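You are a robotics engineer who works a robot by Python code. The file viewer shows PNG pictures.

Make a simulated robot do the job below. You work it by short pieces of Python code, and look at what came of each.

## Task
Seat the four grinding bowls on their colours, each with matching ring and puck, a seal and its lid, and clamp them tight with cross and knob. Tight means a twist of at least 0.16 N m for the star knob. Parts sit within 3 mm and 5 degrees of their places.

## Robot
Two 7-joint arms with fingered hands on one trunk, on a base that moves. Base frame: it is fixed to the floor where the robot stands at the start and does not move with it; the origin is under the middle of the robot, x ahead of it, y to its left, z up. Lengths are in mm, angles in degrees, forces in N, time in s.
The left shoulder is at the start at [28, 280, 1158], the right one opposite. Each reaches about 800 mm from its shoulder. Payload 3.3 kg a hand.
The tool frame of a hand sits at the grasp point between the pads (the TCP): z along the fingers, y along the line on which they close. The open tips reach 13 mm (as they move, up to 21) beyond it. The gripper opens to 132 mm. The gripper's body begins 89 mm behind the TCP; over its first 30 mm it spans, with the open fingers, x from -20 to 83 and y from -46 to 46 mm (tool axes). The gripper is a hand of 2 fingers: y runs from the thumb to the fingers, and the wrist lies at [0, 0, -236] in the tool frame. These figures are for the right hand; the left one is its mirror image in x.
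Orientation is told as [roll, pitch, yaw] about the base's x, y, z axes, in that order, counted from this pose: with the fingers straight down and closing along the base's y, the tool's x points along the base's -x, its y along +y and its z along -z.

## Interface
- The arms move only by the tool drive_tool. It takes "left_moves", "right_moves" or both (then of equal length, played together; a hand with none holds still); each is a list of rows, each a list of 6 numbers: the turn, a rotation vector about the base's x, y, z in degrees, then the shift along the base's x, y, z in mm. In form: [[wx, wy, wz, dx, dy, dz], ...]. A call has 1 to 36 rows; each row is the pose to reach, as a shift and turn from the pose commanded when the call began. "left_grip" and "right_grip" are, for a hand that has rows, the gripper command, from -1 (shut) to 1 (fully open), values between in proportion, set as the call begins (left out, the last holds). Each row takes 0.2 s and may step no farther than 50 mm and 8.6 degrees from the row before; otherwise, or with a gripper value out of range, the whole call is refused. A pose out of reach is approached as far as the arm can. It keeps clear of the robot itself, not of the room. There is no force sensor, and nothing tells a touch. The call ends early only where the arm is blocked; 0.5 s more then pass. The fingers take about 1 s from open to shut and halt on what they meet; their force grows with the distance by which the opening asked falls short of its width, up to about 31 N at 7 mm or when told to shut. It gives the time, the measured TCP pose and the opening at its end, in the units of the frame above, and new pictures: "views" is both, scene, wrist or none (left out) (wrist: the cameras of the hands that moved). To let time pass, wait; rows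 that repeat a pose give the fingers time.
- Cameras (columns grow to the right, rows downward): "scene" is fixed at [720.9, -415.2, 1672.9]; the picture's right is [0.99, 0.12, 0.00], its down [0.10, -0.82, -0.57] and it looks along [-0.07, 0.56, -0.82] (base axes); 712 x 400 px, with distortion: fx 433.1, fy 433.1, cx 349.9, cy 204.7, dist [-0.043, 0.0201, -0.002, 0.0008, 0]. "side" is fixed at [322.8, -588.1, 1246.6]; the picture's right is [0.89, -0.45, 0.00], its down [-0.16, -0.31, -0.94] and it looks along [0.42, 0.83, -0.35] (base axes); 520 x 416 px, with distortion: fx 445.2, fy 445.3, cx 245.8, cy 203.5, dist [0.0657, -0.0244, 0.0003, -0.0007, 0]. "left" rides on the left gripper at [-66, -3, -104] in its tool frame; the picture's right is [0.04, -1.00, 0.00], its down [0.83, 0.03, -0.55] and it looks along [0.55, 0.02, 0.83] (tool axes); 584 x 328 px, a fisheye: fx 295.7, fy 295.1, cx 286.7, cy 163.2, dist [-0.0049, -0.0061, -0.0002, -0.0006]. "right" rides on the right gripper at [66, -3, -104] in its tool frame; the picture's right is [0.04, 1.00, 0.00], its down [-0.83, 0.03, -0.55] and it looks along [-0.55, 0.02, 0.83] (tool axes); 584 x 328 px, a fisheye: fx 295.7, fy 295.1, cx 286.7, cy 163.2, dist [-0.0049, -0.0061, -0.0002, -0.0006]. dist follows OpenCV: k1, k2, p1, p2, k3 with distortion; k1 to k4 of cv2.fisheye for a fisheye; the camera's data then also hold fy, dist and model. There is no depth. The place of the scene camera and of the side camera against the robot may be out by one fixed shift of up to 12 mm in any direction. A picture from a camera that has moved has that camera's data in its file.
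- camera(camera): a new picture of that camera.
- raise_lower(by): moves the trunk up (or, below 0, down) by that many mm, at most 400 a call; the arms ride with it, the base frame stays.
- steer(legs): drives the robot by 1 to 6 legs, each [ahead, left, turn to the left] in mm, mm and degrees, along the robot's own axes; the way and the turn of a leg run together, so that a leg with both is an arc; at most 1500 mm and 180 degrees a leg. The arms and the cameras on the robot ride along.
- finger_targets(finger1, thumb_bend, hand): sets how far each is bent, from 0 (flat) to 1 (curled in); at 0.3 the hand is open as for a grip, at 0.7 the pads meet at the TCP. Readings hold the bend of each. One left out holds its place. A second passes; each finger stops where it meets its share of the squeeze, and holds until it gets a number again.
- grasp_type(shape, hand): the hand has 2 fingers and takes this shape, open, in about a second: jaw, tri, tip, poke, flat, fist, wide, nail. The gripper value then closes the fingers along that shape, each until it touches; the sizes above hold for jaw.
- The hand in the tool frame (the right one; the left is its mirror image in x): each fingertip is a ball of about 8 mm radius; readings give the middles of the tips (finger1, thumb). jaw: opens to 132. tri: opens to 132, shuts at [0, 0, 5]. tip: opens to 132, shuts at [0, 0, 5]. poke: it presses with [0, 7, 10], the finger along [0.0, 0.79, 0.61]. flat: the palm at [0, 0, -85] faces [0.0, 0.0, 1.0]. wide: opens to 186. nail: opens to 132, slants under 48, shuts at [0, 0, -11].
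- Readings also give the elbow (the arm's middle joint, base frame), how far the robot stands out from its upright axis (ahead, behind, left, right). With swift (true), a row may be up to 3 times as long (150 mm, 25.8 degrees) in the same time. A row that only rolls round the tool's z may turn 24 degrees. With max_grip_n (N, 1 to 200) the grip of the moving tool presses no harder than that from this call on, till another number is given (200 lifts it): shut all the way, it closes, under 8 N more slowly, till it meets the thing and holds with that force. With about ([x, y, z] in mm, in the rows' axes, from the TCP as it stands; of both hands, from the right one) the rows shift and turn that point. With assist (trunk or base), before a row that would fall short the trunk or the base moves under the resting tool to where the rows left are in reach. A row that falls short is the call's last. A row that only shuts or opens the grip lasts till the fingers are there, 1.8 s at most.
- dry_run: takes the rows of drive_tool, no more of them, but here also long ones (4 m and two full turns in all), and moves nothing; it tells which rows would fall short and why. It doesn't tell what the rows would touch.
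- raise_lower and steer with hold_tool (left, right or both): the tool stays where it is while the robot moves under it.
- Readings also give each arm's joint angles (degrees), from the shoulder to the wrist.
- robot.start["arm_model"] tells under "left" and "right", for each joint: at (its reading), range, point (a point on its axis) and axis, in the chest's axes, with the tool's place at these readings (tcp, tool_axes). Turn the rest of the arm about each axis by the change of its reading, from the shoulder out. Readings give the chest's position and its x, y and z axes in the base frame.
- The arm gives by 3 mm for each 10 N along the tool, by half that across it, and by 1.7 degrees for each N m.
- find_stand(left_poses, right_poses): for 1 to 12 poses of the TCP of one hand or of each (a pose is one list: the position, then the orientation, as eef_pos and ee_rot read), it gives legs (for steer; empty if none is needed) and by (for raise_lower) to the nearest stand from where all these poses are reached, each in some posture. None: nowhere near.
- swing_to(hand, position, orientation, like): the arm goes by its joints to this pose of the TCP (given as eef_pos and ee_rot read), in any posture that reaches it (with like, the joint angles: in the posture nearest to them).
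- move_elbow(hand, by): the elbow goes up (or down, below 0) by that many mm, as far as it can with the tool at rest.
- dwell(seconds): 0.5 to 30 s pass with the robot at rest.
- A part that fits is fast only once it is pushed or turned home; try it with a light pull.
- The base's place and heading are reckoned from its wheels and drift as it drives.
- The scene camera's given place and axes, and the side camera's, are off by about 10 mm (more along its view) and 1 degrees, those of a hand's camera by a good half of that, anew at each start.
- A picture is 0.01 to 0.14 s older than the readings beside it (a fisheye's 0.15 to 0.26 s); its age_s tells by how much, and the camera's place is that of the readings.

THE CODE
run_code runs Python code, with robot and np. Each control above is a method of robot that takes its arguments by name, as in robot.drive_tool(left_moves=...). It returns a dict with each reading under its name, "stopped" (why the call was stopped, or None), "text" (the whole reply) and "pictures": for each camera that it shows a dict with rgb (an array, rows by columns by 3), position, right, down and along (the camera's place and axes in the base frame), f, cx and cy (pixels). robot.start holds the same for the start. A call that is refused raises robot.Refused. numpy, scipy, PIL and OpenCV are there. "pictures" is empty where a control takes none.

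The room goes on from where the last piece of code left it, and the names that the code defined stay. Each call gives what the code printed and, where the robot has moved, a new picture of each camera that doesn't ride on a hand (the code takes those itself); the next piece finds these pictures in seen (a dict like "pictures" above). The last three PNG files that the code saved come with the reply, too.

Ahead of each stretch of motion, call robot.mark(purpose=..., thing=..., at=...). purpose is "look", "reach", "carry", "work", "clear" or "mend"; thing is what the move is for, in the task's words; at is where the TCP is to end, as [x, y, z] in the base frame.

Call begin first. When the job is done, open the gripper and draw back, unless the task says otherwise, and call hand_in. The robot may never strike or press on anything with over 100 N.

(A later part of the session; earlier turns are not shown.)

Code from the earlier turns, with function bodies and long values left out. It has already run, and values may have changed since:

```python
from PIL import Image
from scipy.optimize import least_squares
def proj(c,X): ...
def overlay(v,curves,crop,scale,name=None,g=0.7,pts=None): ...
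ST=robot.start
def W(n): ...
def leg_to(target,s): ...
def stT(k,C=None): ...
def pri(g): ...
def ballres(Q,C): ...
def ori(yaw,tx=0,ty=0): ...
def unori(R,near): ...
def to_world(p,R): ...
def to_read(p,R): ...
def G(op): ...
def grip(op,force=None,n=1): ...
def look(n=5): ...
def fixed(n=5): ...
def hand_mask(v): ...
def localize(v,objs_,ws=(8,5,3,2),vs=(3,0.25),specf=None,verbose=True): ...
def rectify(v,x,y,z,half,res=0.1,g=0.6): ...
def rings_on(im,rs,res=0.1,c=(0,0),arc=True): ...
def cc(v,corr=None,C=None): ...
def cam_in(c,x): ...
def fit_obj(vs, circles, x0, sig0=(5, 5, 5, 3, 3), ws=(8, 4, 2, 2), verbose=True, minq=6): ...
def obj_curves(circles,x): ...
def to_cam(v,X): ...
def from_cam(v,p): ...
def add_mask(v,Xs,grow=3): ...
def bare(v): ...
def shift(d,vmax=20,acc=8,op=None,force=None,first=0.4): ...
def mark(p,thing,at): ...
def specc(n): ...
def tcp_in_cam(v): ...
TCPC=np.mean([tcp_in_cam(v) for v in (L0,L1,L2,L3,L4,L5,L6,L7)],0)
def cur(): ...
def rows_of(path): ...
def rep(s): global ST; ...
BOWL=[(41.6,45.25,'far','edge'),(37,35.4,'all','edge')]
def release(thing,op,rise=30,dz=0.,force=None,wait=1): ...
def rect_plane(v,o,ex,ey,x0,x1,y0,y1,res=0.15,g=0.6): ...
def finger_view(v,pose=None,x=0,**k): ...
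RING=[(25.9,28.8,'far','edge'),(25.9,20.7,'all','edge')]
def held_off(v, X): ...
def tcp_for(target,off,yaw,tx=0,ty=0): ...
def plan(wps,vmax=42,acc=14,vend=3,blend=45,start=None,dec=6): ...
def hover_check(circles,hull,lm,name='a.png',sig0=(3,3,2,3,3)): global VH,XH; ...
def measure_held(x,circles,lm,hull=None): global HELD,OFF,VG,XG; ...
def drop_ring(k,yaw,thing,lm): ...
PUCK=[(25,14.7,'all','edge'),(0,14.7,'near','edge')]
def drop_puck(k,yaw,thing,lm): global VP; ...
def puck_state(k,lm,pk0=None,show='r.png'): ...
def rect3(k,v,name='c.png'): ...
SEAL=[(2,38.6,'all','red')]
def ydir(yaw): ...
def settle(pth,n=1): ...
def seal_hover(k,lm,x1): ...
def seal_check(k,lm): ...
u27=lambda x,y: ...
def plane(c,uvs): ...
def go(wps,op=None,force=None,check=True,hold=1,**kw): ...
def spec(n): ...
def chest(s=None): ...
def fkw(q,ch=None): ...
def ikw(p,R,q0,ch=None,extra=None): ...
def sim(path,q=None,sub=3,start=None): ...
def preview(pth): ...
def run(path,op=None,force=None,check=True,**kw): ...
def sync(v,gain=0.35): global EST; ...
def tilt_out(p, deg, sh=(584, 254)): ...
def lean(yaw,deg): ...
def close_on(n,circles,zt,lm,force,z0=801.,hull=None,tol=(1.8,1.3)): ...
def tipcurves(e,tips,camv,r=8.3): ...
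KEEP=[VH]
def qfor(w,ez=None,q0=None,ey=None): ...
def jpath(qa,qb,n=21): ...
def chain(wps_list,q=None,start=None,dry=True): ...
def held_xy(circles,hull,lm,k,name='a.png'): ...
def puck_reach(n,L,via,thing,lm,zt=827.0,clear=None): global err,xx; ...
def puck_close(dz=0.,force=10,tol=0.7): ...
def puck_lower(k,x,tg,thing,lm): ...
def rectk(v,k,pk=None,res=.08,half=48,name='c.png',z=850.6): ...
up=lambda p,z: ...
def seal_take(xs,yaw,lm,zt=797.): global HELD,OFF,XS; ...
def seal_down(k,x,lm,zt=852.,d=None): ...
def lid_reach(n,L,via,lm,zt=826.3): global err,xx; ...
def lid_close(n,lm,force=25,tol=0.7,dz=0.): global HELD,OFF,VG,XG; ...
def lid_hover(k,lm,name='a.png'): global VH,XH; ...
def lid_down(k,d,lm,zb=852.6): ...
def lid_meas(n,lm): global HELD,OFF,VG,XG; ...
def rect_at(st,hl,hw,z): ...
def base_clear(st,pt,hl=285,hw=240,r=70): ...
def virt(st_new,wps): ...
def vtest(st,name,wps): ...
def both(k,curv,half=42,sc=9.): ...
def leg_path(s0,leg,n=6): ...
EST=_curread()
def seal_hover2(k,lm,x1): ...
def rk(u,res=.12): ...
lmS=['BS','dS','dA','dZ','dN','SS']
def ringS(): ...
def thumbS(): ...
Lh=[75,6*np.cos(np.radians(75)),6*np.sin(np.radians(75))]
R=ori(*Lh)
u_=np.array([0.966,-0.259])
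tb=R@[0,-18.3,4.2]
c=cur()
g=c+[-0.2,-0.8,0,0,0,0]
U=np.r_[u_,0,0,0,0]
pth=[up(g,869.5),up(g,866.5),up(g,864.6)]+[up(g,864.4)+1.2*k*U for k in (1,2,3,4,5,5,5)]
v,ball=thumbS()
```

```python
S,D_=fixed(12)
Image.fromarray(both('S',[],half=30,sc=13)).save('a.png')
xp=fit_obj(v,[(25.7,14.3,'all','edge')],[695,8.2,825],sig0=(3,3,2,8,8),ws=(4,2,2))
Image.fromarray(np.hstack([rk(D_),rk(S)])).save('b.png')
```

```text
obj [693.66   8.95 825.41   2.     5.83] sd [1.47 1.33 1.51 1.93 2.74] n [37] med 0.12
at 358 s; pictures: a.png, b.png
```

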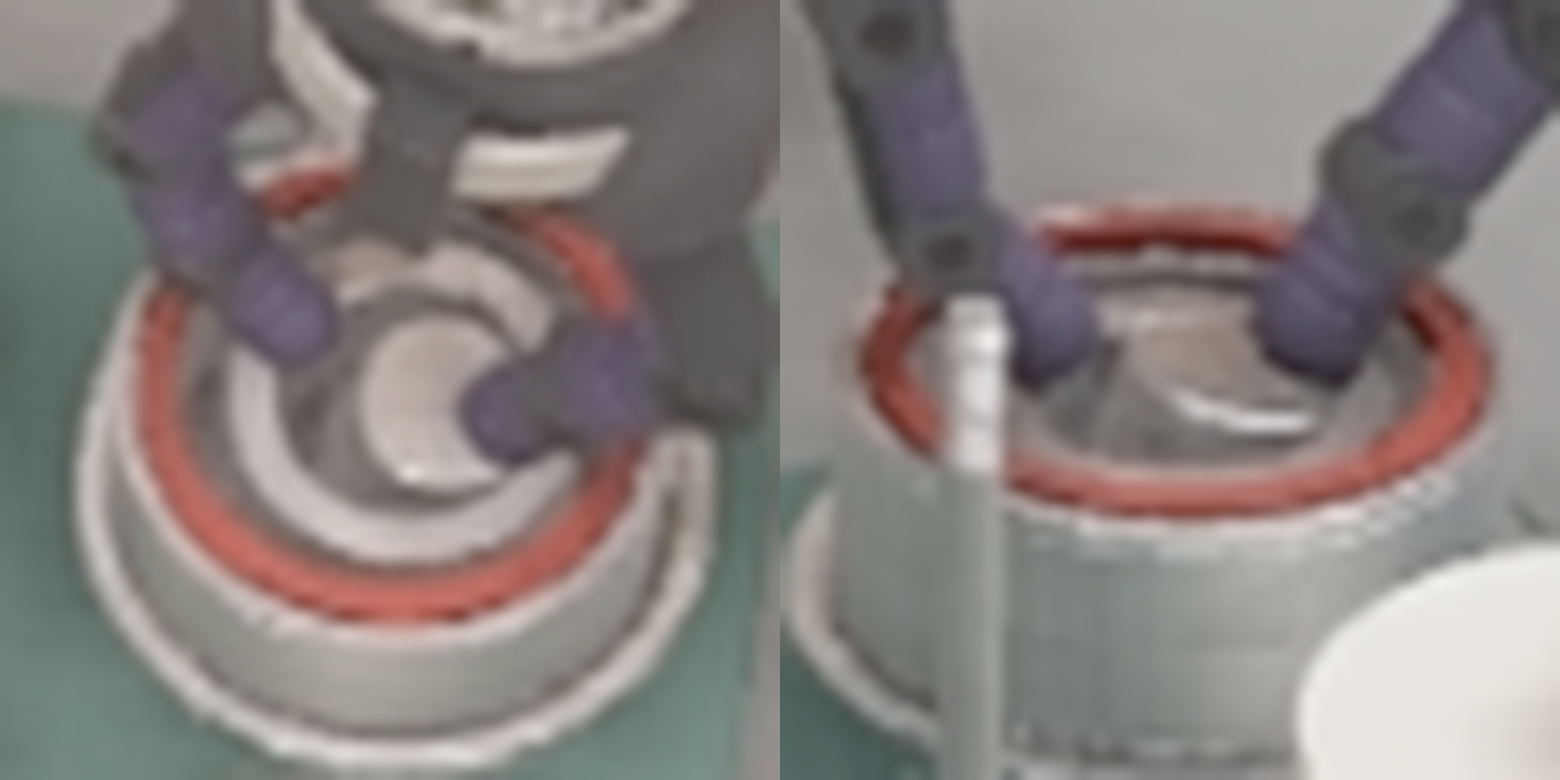

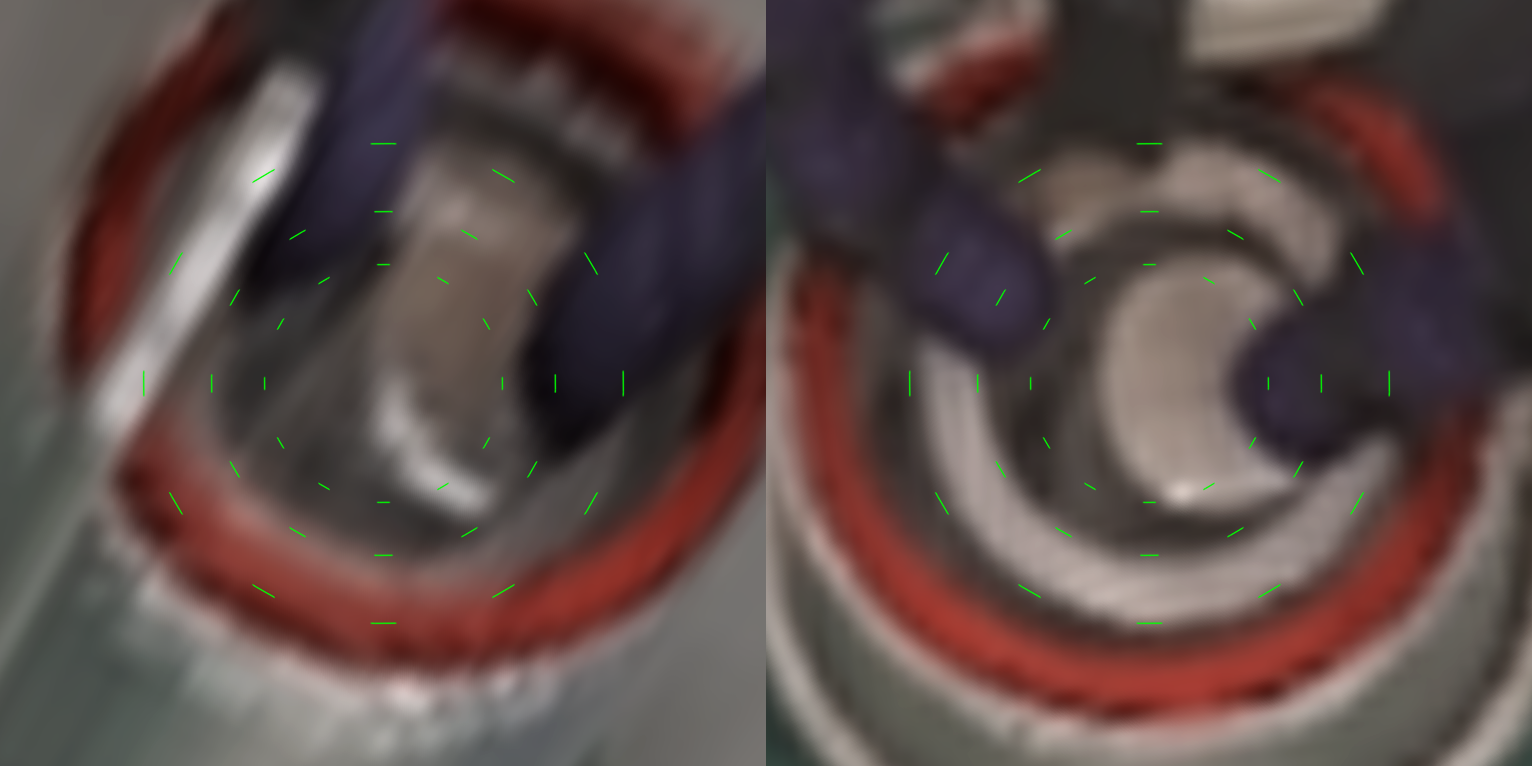

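```python
import inspect
print(cur(), U)
```

```text
[691.6222511    9.90711547 864.4         75.           1.55291427   5.79555496] [ 0.966 -0.259  0.     0.     0.     0.   ]
at 358 s; pictures: none, as the robot has not moved
```

```python
c=cur(); t=c-4.5*U
mark('mend','steel puck',t)
go([t],vmax=3,acc=3,hold=2,check=False)
v,ball=thumbS()
```

```text
t 359.2 stop None gap 19.9 tips [[-1.1, 17.7, 4.8], [-0.4, -17.7, 4.6]] q [85, 76, -112, 104, -66, -3, -27] elbow [664, 178, 1266]
  rows 4 cmd [687.3  11.1 864.4  75.    1.6   5.8] read-cmd [-2.1 -1.7  4.5 -0.1  0.1 -0.3]
loc e [-0.25 -2.11  0.87  0.08  0.17 -0.  ] world shift [-0.04  1.34 -1.86]
thumb-bowl [ 11.9  -3.3 859.7]
at 359 s; pictures: scene, side, a.png, b.png
```

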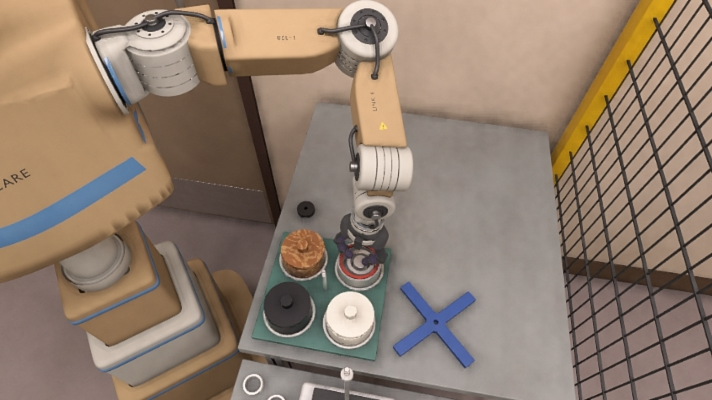

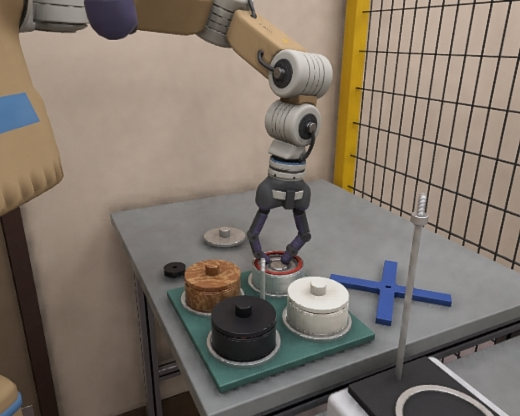

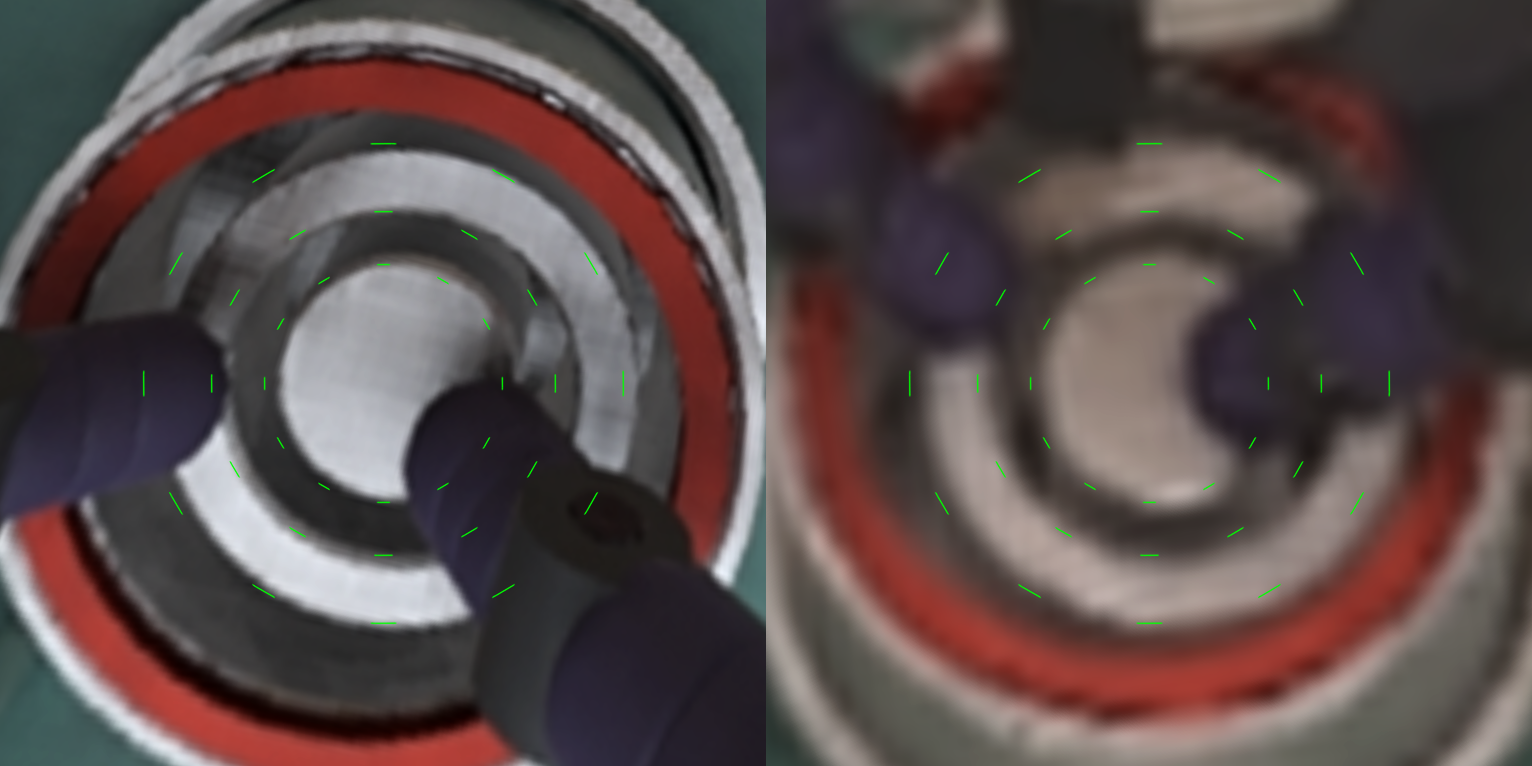

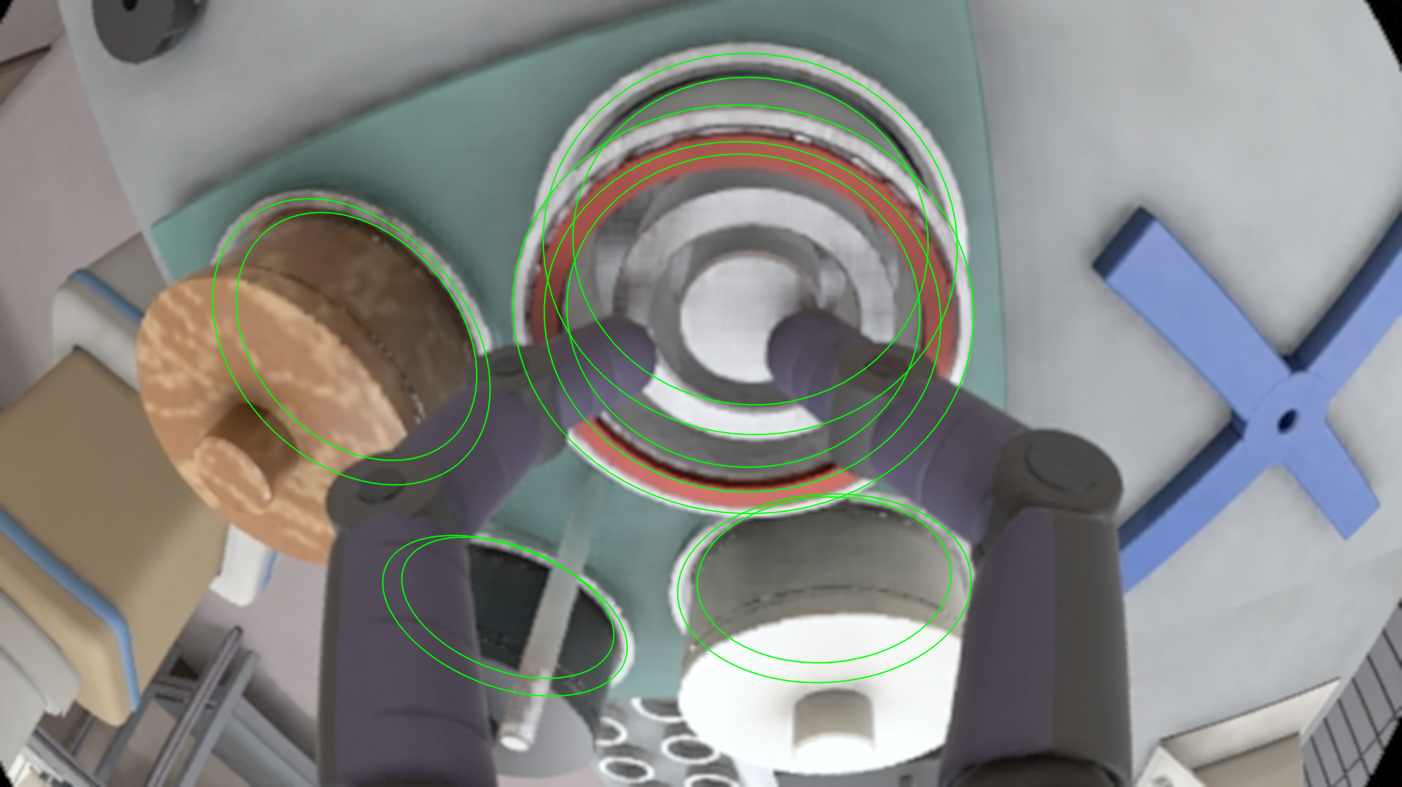

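```python
c=cur(); t=c.copy(); t[2]=880; t[0]-=1.0; t[1]-=0.6
mark('clear','steel puck',t)
m=c.copy(); m[2]=871; m[0]-=1.0; m[1]-=0.6
go([m,t],vmax=5,acc=3,hold=2,check=False,blend=2)
v,ball=thumbS()
print(RING,PUCK,SEAL)
```

```text
t 360.5 stop None gap 19.9 tips [[-1.1, 17.7, 4.8], [-0.2, -19.2, 4.8]] q [87, 78, -111, 106, -69, -2, -26] elbow [661, 183, 1269]
  rows 6 cmd [686.3  10.5 880.   75.    1.6   5.8] read-cmd [-0.1  0.9  2.1 -0.2  0.1 -0.1]
loc e [-0.24 -2.92  0.68  0.06  0.15  0.04] world shift [ 0.16  2.1  -2.15]
thumb-bowl [ 12.6  -3.8 873. ]
[(25.9, 28.8, 'far', 'edge'), (25.9, 20.7, 'all', 'edge')] [(25, 14.7, 'all', 'edge'), (0, 14.7, 'near', 'edge')] [(2, 38.6, 'all', 'red')]
at 361 s; pictures: scene, side, a.png, b.png
```

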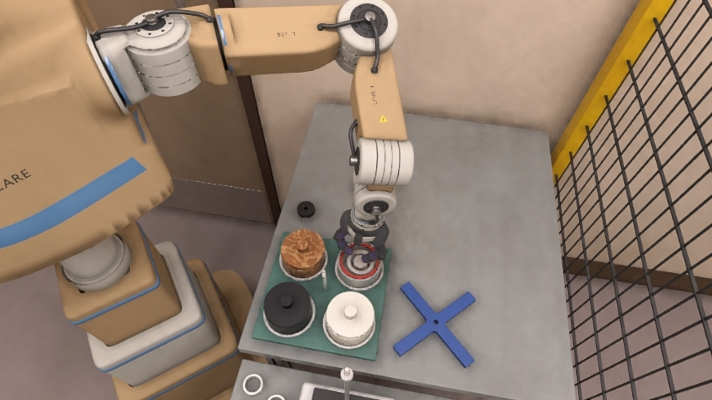

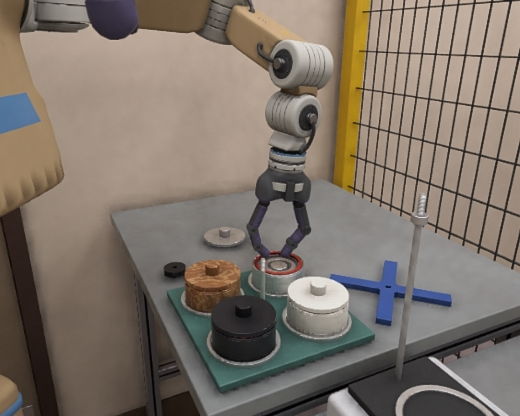

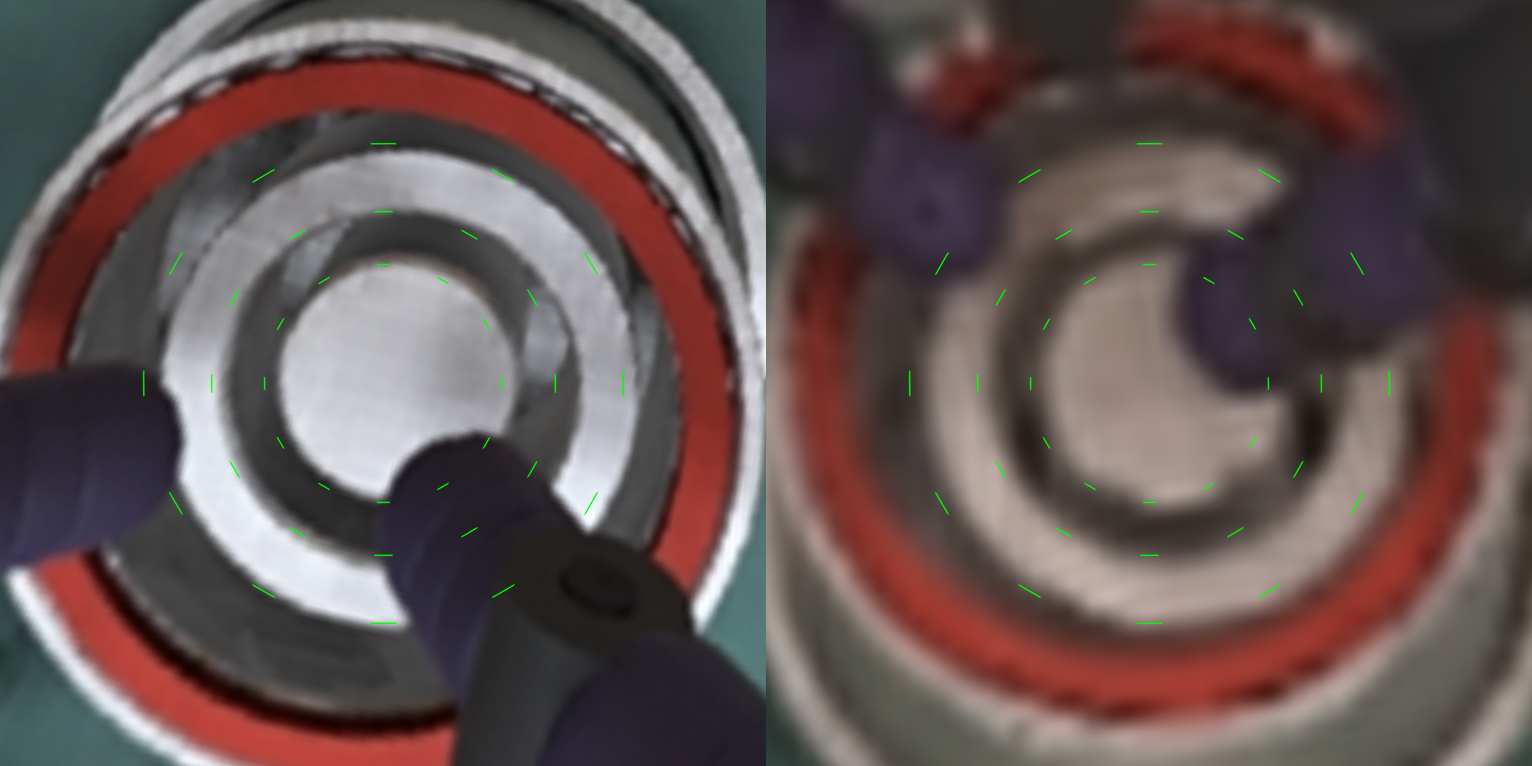

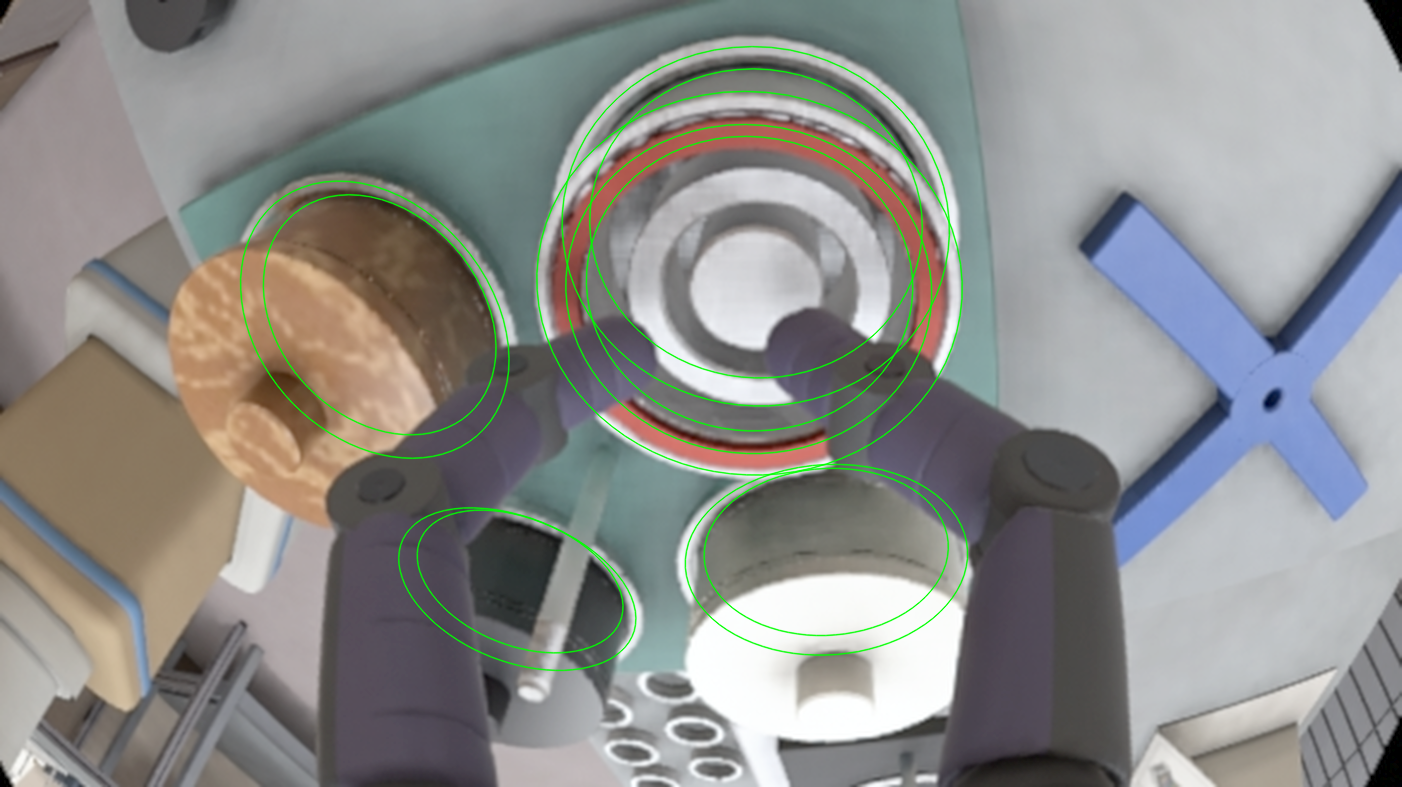

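```python
v=look(8); localize(v,lmS,ws=(4,3,2,2),vs=(4,.25)); S,D_=fixed(10)
print(BOWL)
for nm,u in (('hand',v),('scene',S)):
    xb=fit_obj(u,BOWL,np.r_[W('BS'),815.3],sig0=(3,3,.5,.3,.3),ws=(3,2,2))
    xr=fit_obj(u,[(25.9,28.8,'all','edge'),(25.9,20.7,'all','edge')],np.r_[W('BS')+[2.2,-.6],824.7],sig0=(3,3,.3,.3,.3),ws=(3,2,2))
    xp=fit_obj(u,[(25.7,14.3,'all','edge')],np.r_[W('BS')+[1.8,.5],824.7],sig0=(3,3,.3,.3,.3),ws=(3,2,2))
    print(nm,'bowl',(xb[:2]-W('BS')).round(2),'ring',(xr[:2]-W('BS')).round(2),'puck',(xp[:2]-W('BS')).round(2))
    if nm=='hand': overlay(v,obj_curves(BOWL,xb)+obj_curves([(25.9,28.8,'all','edge'),(25.9,20.7,'all','edge')],xr)+obj_curves([(25.7,14.3,'all','edge')],xp),(210,10,410,210),6,'a.png')
```

```text
loc e [-0.26 -2.92  0.68  0.07  0.14  0.04] world shift [ 0.14  2.11 -2.15]
[(41.6, 45.25, 'far', 'edge'), (37, 35.4, 'all', 'edge')]
obj [690.13   8.35 815.22   0.07  -0.03] sd [0.33 0.35 0.41 0.29 0.29] n [11, 17] med 0.44
obj [692.91   8.84 824.61   0.03  -0.01] sd [0.21 0.25 0.28 0.29 0.29] n [42, 22] med 0.42
obj [692.75   9.7  824.66   0.02  -0.02] sd [0.22 0.25 0.29 0.3  0.3 ] n [38] med 0.16
hand bowl [-0.87 -1.45] ring [ 1.91 -0.96] puck [ 1.75 -0.1 ]
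obj [690.73  11.3  815.32  -0.01  -0.01] sd [0.91 0.96 0.5  0.3  0.3 ] n [9, 25] med 0.33
obj [693.39   9.5  824.7    0.     0.  ] sd [0.69 0.7  0.3  0.3  0.3 ] n [22, 16] med 0.16
obj [692.66   9.94 824.7    0.01   0.  ] sd [1.14 1.19 0.3  0.3  0.3 ] n [14] med 0.28
scene bowl [-0.27  1.5 ] ring [ 2.39 -0.3 ] puck [1.66 0.14]
at 361 s; pictures: a.png
```

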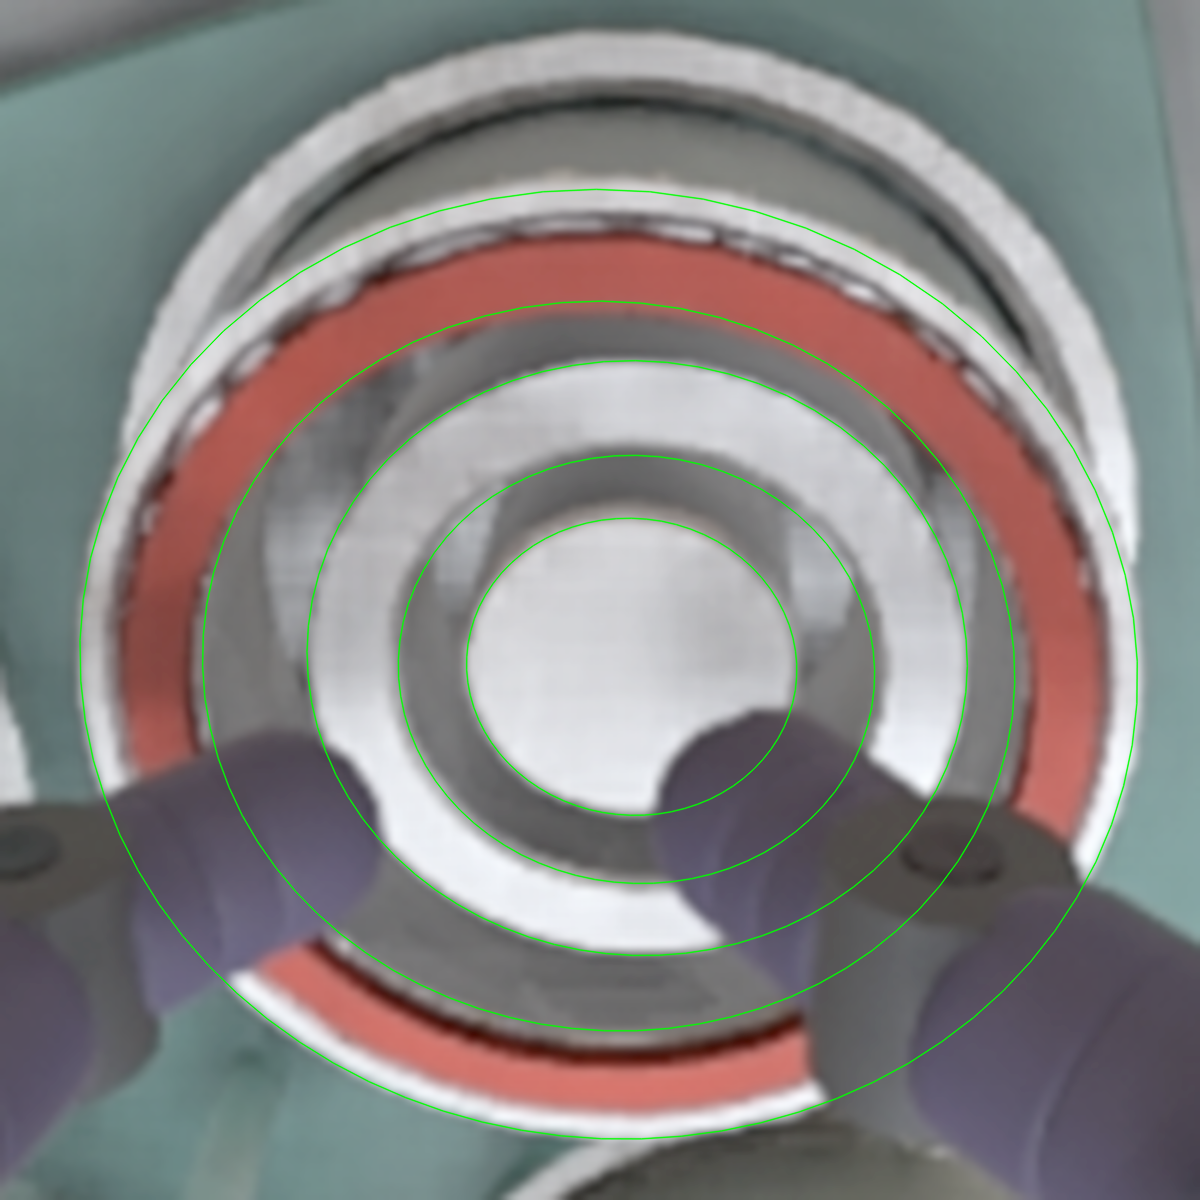

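```python
from scipy.ndimage import map_coordinates, gaussian_filter1d
def polar_edge(v,c,z,r0,r1,sign,chan=None,ths=np.arange(0,360,4),maskv=True):
    cam=cc(v); img=v['rgb'].astype(float); 
    g=img.mean(2) if chan is None else img@np.array(chan)
    rs=np.arange(r0-1,r1+1,.1); out=[]
    for th in ths:
        d=np.array([np.cos(np.radians(th)),np.sin(np.radians(th))])
        X=np.c_[c[0]+rs*d[0],c[1]+rs*d[1],np.full(len(rs),z)]; uv=proj(cam,X)
        if maskv and v.get('mask') is not None:
            m=v['mask']; 
            if map_coordinates(m.astype(float),[uv[:,1],uv[:,0]],order=0).max()>0.5: continue
        p=map_coordinates(g,[uv[:,1],uv[:,0]],order=3); dp=gaussian_filter1d(p,2,order=1)*sign
        ok=(rs>=r0)&(rs<=r1); i=np.argmax(np.where(ok,dp,-1e9))
        if dp[i]>1.0 and r0+.1<rs[i]<r1-.1: out.append([*(np.array(c)+rs[i]*d),th,dp[i]])
    return np.array(out)
def cfit(P,c,r):
    o=least_squares(lambda y:np.hypot(P[:,0]-y[0],P[:,1]-y[1])-y[2],[c[0],c[1],r],loss='cauchy',f_scale=.15)
    return o.x,np.median(np.abs(o.fun)),len(P)
print([k for k in v.keys()]); 
c=W('BS')
for nm,z,cen,r0,r1,sg,ch in [('rim out',856.9,c,44,46.8,-1,None),('rim in',856.9,c,41.3,44,1,None),('seal in',857,c,34.5,38,1,[1,-.5,-.5]),('seal out',857,c,40,43.5,-1,[1,-.5,-.5]),
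     ('ring out',850.6,c+[2.2,-.6],27.5,30,-1,None),('ring in',850.6,c+[2.2,-.6],20,22.8,1,None),('puck',850.4,c+[1.8,.2],13,15.8,-1,None)]:
    P=polar_edge(v,cen,z,r0,r1,sg,ch); x,md,n=cfit(P,cen,(r0+r1)/2); print(nm,(x[:2]-c).round(2),x[2].round(2),md.round(2),n)
```

```text
['position', 'right', 'down', 'along', 'f', 'cx', 'cy', 'fy', 'dist', 'model', 'age_s', 'rgb', 'std', 'grp', 'st', 'stand', 'mask', '_R', 'fi', 'obs', '_th', '_uv', '_nn', '_n', '_k', '_cache', 'e']
rim out [-0.59 -0.93] 45.34 0.06 52
rim in [-0.54 -0.86] 42.93 0.04 51
seal in [-0.6  -1.65] 35.95 0.07 36
seal out [-0.49 -1.57] 41.58 0.1 47
ring out [ 2.09 -0.82] 28.51 0.08 58
ring in [ 2.14 -0.86] 21.72 0.15 60
puck [1.68 0.  ] 14.13 0.06 65
at 361 s; pictures: none, as the robot has not moved
```

```python
def offsS(v,g0=(2,0),p0=(1.7,0)):
    c=W('BS'); r={}
    for nm,z,cen,r0,r1,sg in [('rimo',856.9,c,44,46.8,-1),('rimi',856.9,c,41.3,44,1),('ringo',850.6,c+g0,26.8,30.3,-1),('ringi',850.6,c+g0,19.8,23.3,1),('puck',850.4,c+p0,12.3,16.2,-1)]:
        P=polar_edge(v,cen,z,r0,r1,sg); x,md,n=cfit(P,cen,(r0+r1)/2); r[nm]=x; print(nm,(x[:2]-c).round(2),x[2].round(2),md.round(2),n,end=' | ')
    b=(r['rimo'][:2]+r['rimi'][:2])/2; print(); print('ring-bowl',((r['ringo'][:2]+r['ringi'][:2])/2-b).round(2),'puck-bowl',(r['puck'][:2]-b).round(2)); return r
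def tipsS(g0=(2,0),p0=(1.7,0)):
    v=look(6); localize(v,lmS,ws=(5,3,2,2),vs=(4,.25)); R=ori(*EST[3:]); T=from_cam(v,TCPC)
    B=T+np.array(ST['left_fingertips'])@R.T; print('balls-bowl',(B-np.r_[W('BS'),0]).round(1).tolist(),'TCPcam-EST',(T-EST[:3]).round(1))
    r=offsS(v,g0,p0); S,D_=fixed(8); Image.fromarray(np.hstack([rk(v),rk(S)])).save('a.png'); return v,B,r
T=from_cam(v,TCPC); print(T-EST[:3])
t=np.r_[np.array([692.15,8.75,868.5])-(T-EST[:3]),90,0,0]
mark('mend','steel ring and puck',t)
go([t],vmax=6,acc=4,hold=2)
v,B,r=tipsS()
```

```text
[-0.66561072  0.13914089 -0.25632848]
t 361.6 stop None gap 19.9 tips [[-1.1, 17.7, 4.8], [-0.2, -19.2, 4.8]] q [84, 79, -111, 110, -64, -10, -9] elbow [657, 192, 1269]
  rows 5 cmd [692.8   8.6 868.8  90.    0.    0. ] read-cmd [-2.2 -0.8  0.6 -0.1 -0.1 -0.2]
loc e [-0.03 -3.29 -1.94  0.12  0.04  0.15] world shift [ 0.11  3.82 -0.22]
balls-bowl [[-17.2, 2.8, 863.7], [19.7, 1.9, 863.7]] TCPcam-EST [-1.3  2.8 -0.2]
rimo [-0.17  0.39] 45.43 0.12 58 | rimi [-0.21  0.42] 43.06 0.08 58 | ringo [2.52 0.61] 28.56 0.1 50 | ringi [2.56 0.71] 21.72 0.09 48 | puck [2.13 1.41] 14.14 0.05 52 | 
ring-bowl [2.73 0.26] puck-bowl [2.32 1.01]
at 362 s; pictures: scene, side, a.png
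```

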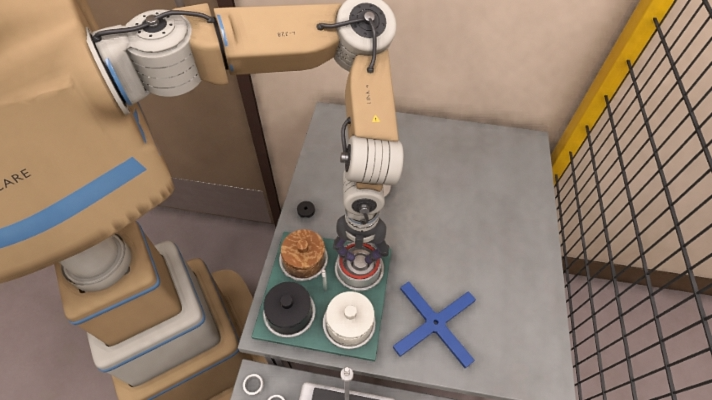

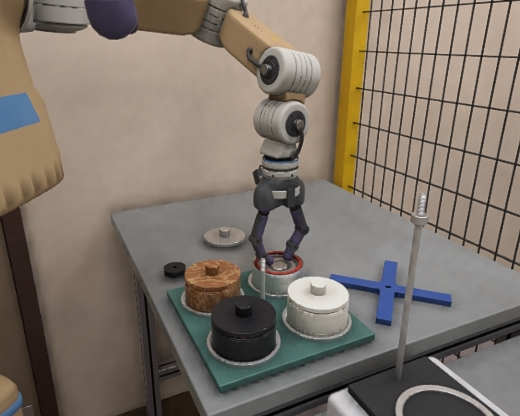

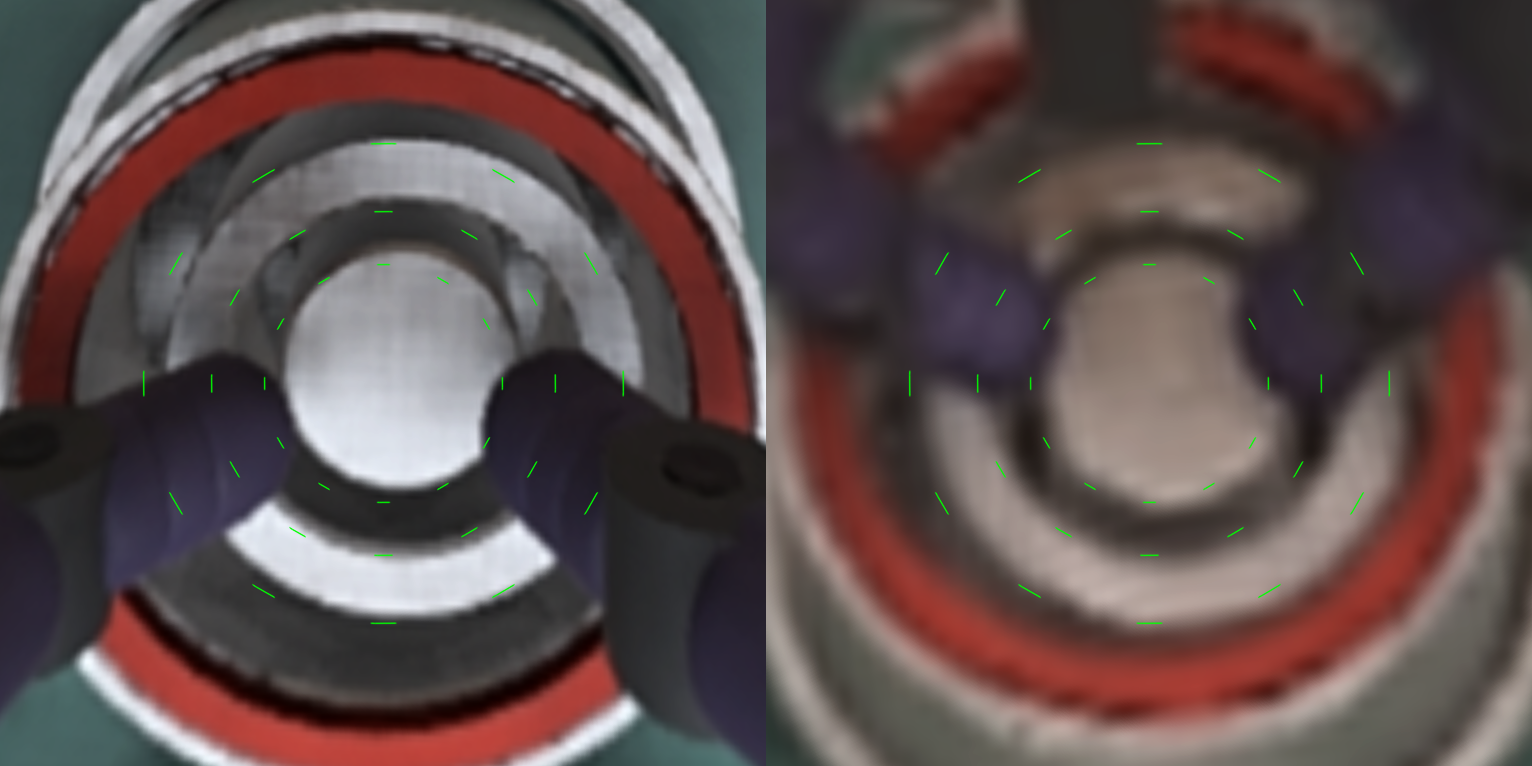

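```python
c=cur(); t=c+np.r_[1.1,-1.3,-7.2,0,0,0]
m=t.copy(); m[2]+=4
go([m,t],vmax=4,acc=3,blend=1,hold=2,check=False)
v,B,r=tipsS()
```

```text
t 363.1 stop None gap 18.6 tips [[0.3, 17.4, 5.1], [-0.2, -17.6, 4.7]] q [83, 78, -111, 109, -63, -10, -10] elbow [659, 189, 1265]
  rows 5 cmd [693.9   7.3 861.6  90.    0.    0. ] read-cmd [-1.  -0.3  2.4 -0.2 -0.2 -0.1]
loc e [ 0.58 -2.71 -0.79  0.02 -0.01  0.2 ] world shift [ 0.67  2.67 -0.85]
balls-bowl [[-15.4, -0.8, 856.9], [19.6, -0.3, 857.3]] TCPcam-EST [-1.   2.   0.5]
rimo [-0.18  0.42] 45.46 0.09 55 | rimi [-0.19  0.48] 43.14 0.05 57 | ringo [2.51 0.66] 28.58 0.05 48 | ringi [2.58 0.66] 21.79 0.1 44 | puck [2.17 1.45] 14.13 0.07 45 | 
ring-bowl [2.73 0.22] puck-bowl [2.36 1.  ]
at 363 s; pictures: scene, side, a.png
```

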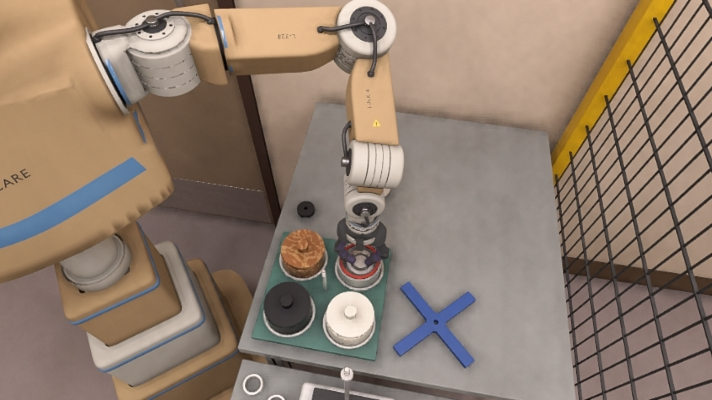

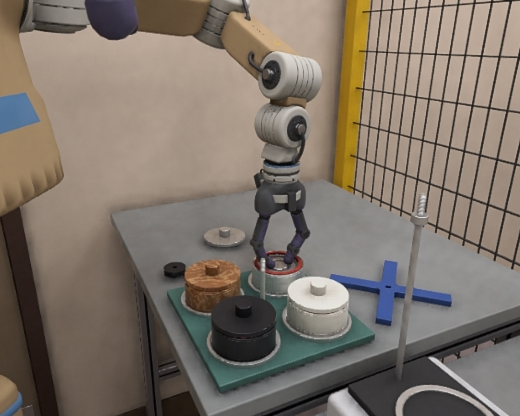

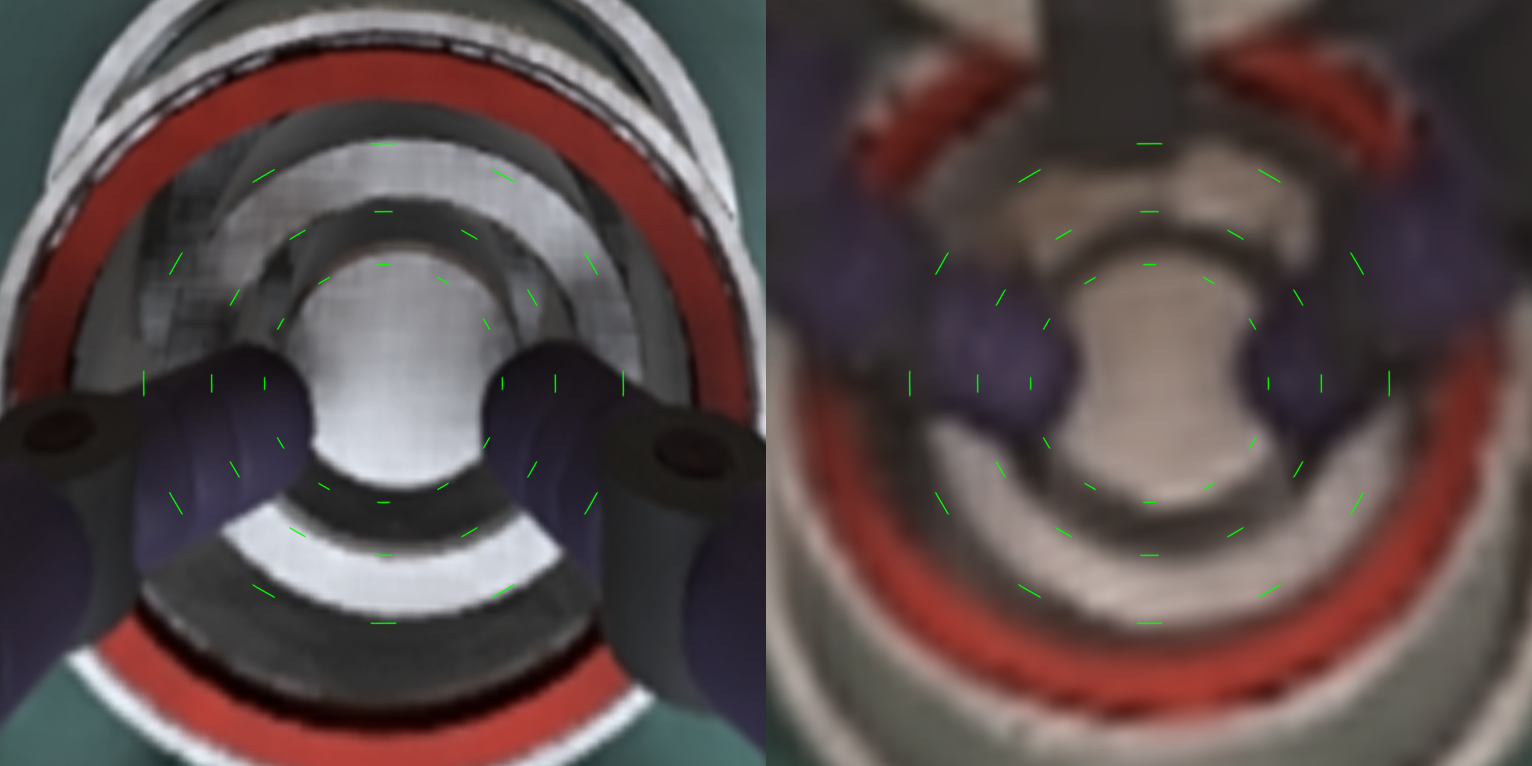

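```python
c=cur(); t=c+np.r_[-3.5,-0.3,0,0,0,0]
go([t],vmax=2,acc=2,hold=2,check=False)
v,B,r=tipsS((1,.4),(.8,1))
```

```text
t 364.4 stop None gap 19.9 tips [[0.3, 17.4, 5.1], [0.4, -20.5, 4.5]] q [83, 79, -111, 110, -63, -11, -9] elbow [655, 188, 1266]
  rows 4 cmd [690.4   7.  861.6  90.    0.    0. ] read-cmd [-0.5 -0.4  1.7 -0.2 -0.2 -0.2]
loc e [-0.85 -1.77  2.06 -0.   -0.1   0.17] world shift [-0.83  0.36 -2.7 ]
balls-bowl [[-19.5, -2.1, 856.2], [18.4, -2.2, 856.8]] TCPcam-EST [-1.5  1.  -0.2]
rimo [-1.24 -0.1 ] 45.01 0.11 47 | rimi [-1.3  -0.04] 42.62 0.06 47 | ringo [1.35 0.01] 28.31 0.08 52 | ringi [ 1.41 -0.01] 21.56 0.09 47 | puck [1.03 0.83] 13.99 0.04 55 | 
ring-bowl [2.65 0.07] puck-bowl [2.3 0.9]
at 364 s; pictures: scene, side, a.png
```

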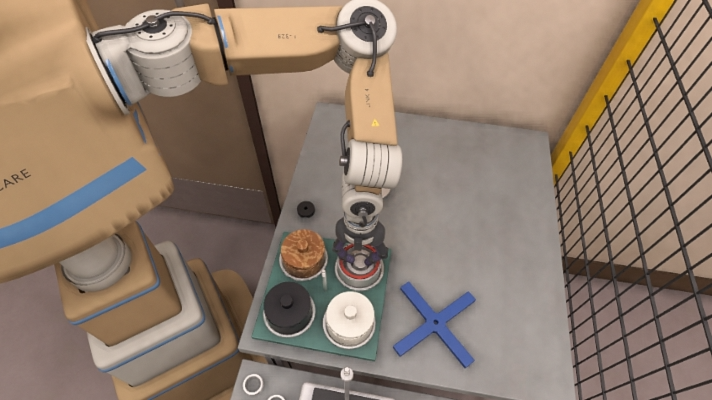

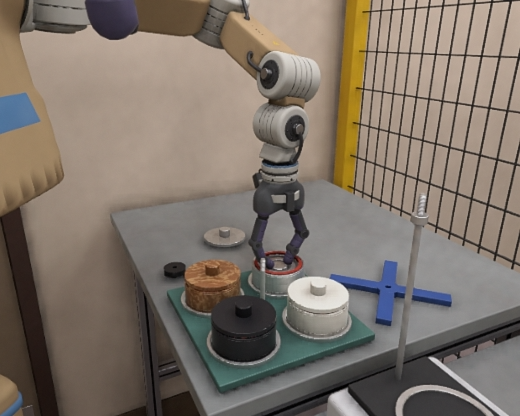

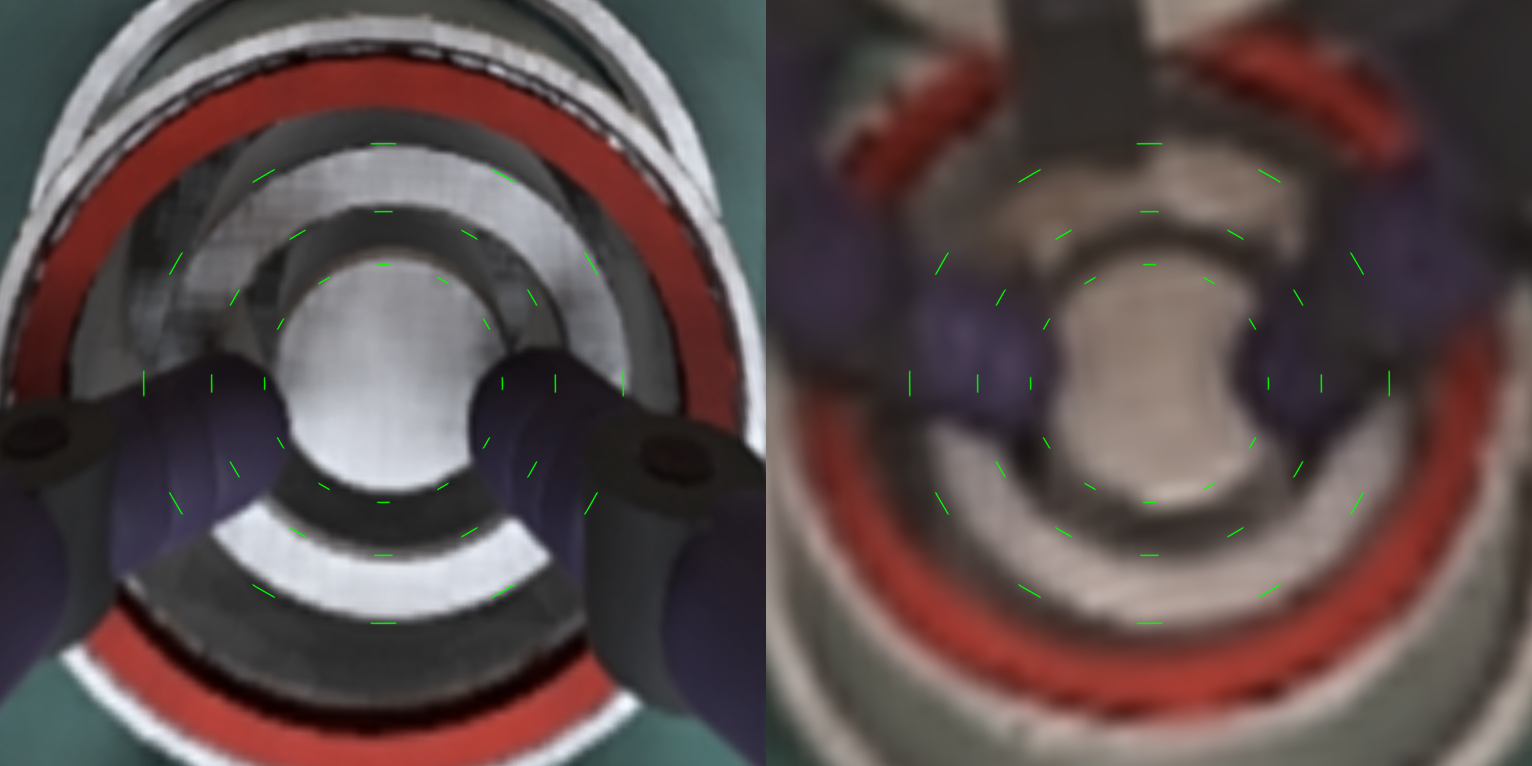

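```python
c=cur(); t=c+np.r_[-2.2,0,-1.0,0,0,0]
go([c+np.r_[0,0,-1,0,0,0],t],vmax=1.5,acc=1.5,blend=.3,hold=2,check=False)
v,B,r=tipsS((1,.4),(.8,1))
```

```text
t 365.5 stop None gap 19.8 tips [[0.3, 17.4, 5.1], [0.3, -19.0, 5.2]] q [82, 79, -111, 110, -63, -11, -9] elbow [657, 190, 1267]
  rows 5 cmd [688.2   7.  860.6  90.    0.    0. ] read-cmd [-0.2 -0.   3.5 -0.1 -0.2 -0.3]
loc e [-0.02 -2.08 -0.05  0.06  0.02 -0.02] world shift [ 0.05  1.76 -1.11]
balls-bowl [[-20.3, -2.6, 858.2], [16.1, -2.6, 858.1]] TCPcam-EST [-0.1  0.4  2.7]
rimo [-0.51 -1.4 ] 45.56 0.06 45 | rimi [-0.55 -1.44] 43.23 0.05 48 | ringo [ 0.02 -1.46] 28.49 0.1 23 | ringi [ 0.52 -0.82] 21.07 0.11 31 | puck [ 1.76 -0.45] 14.15 0.05 43 | 
ring-bowl [0.8  0.28] puck-bowl [2.28 0.98]
at 366 s; pictures: scene, side, a.png
```

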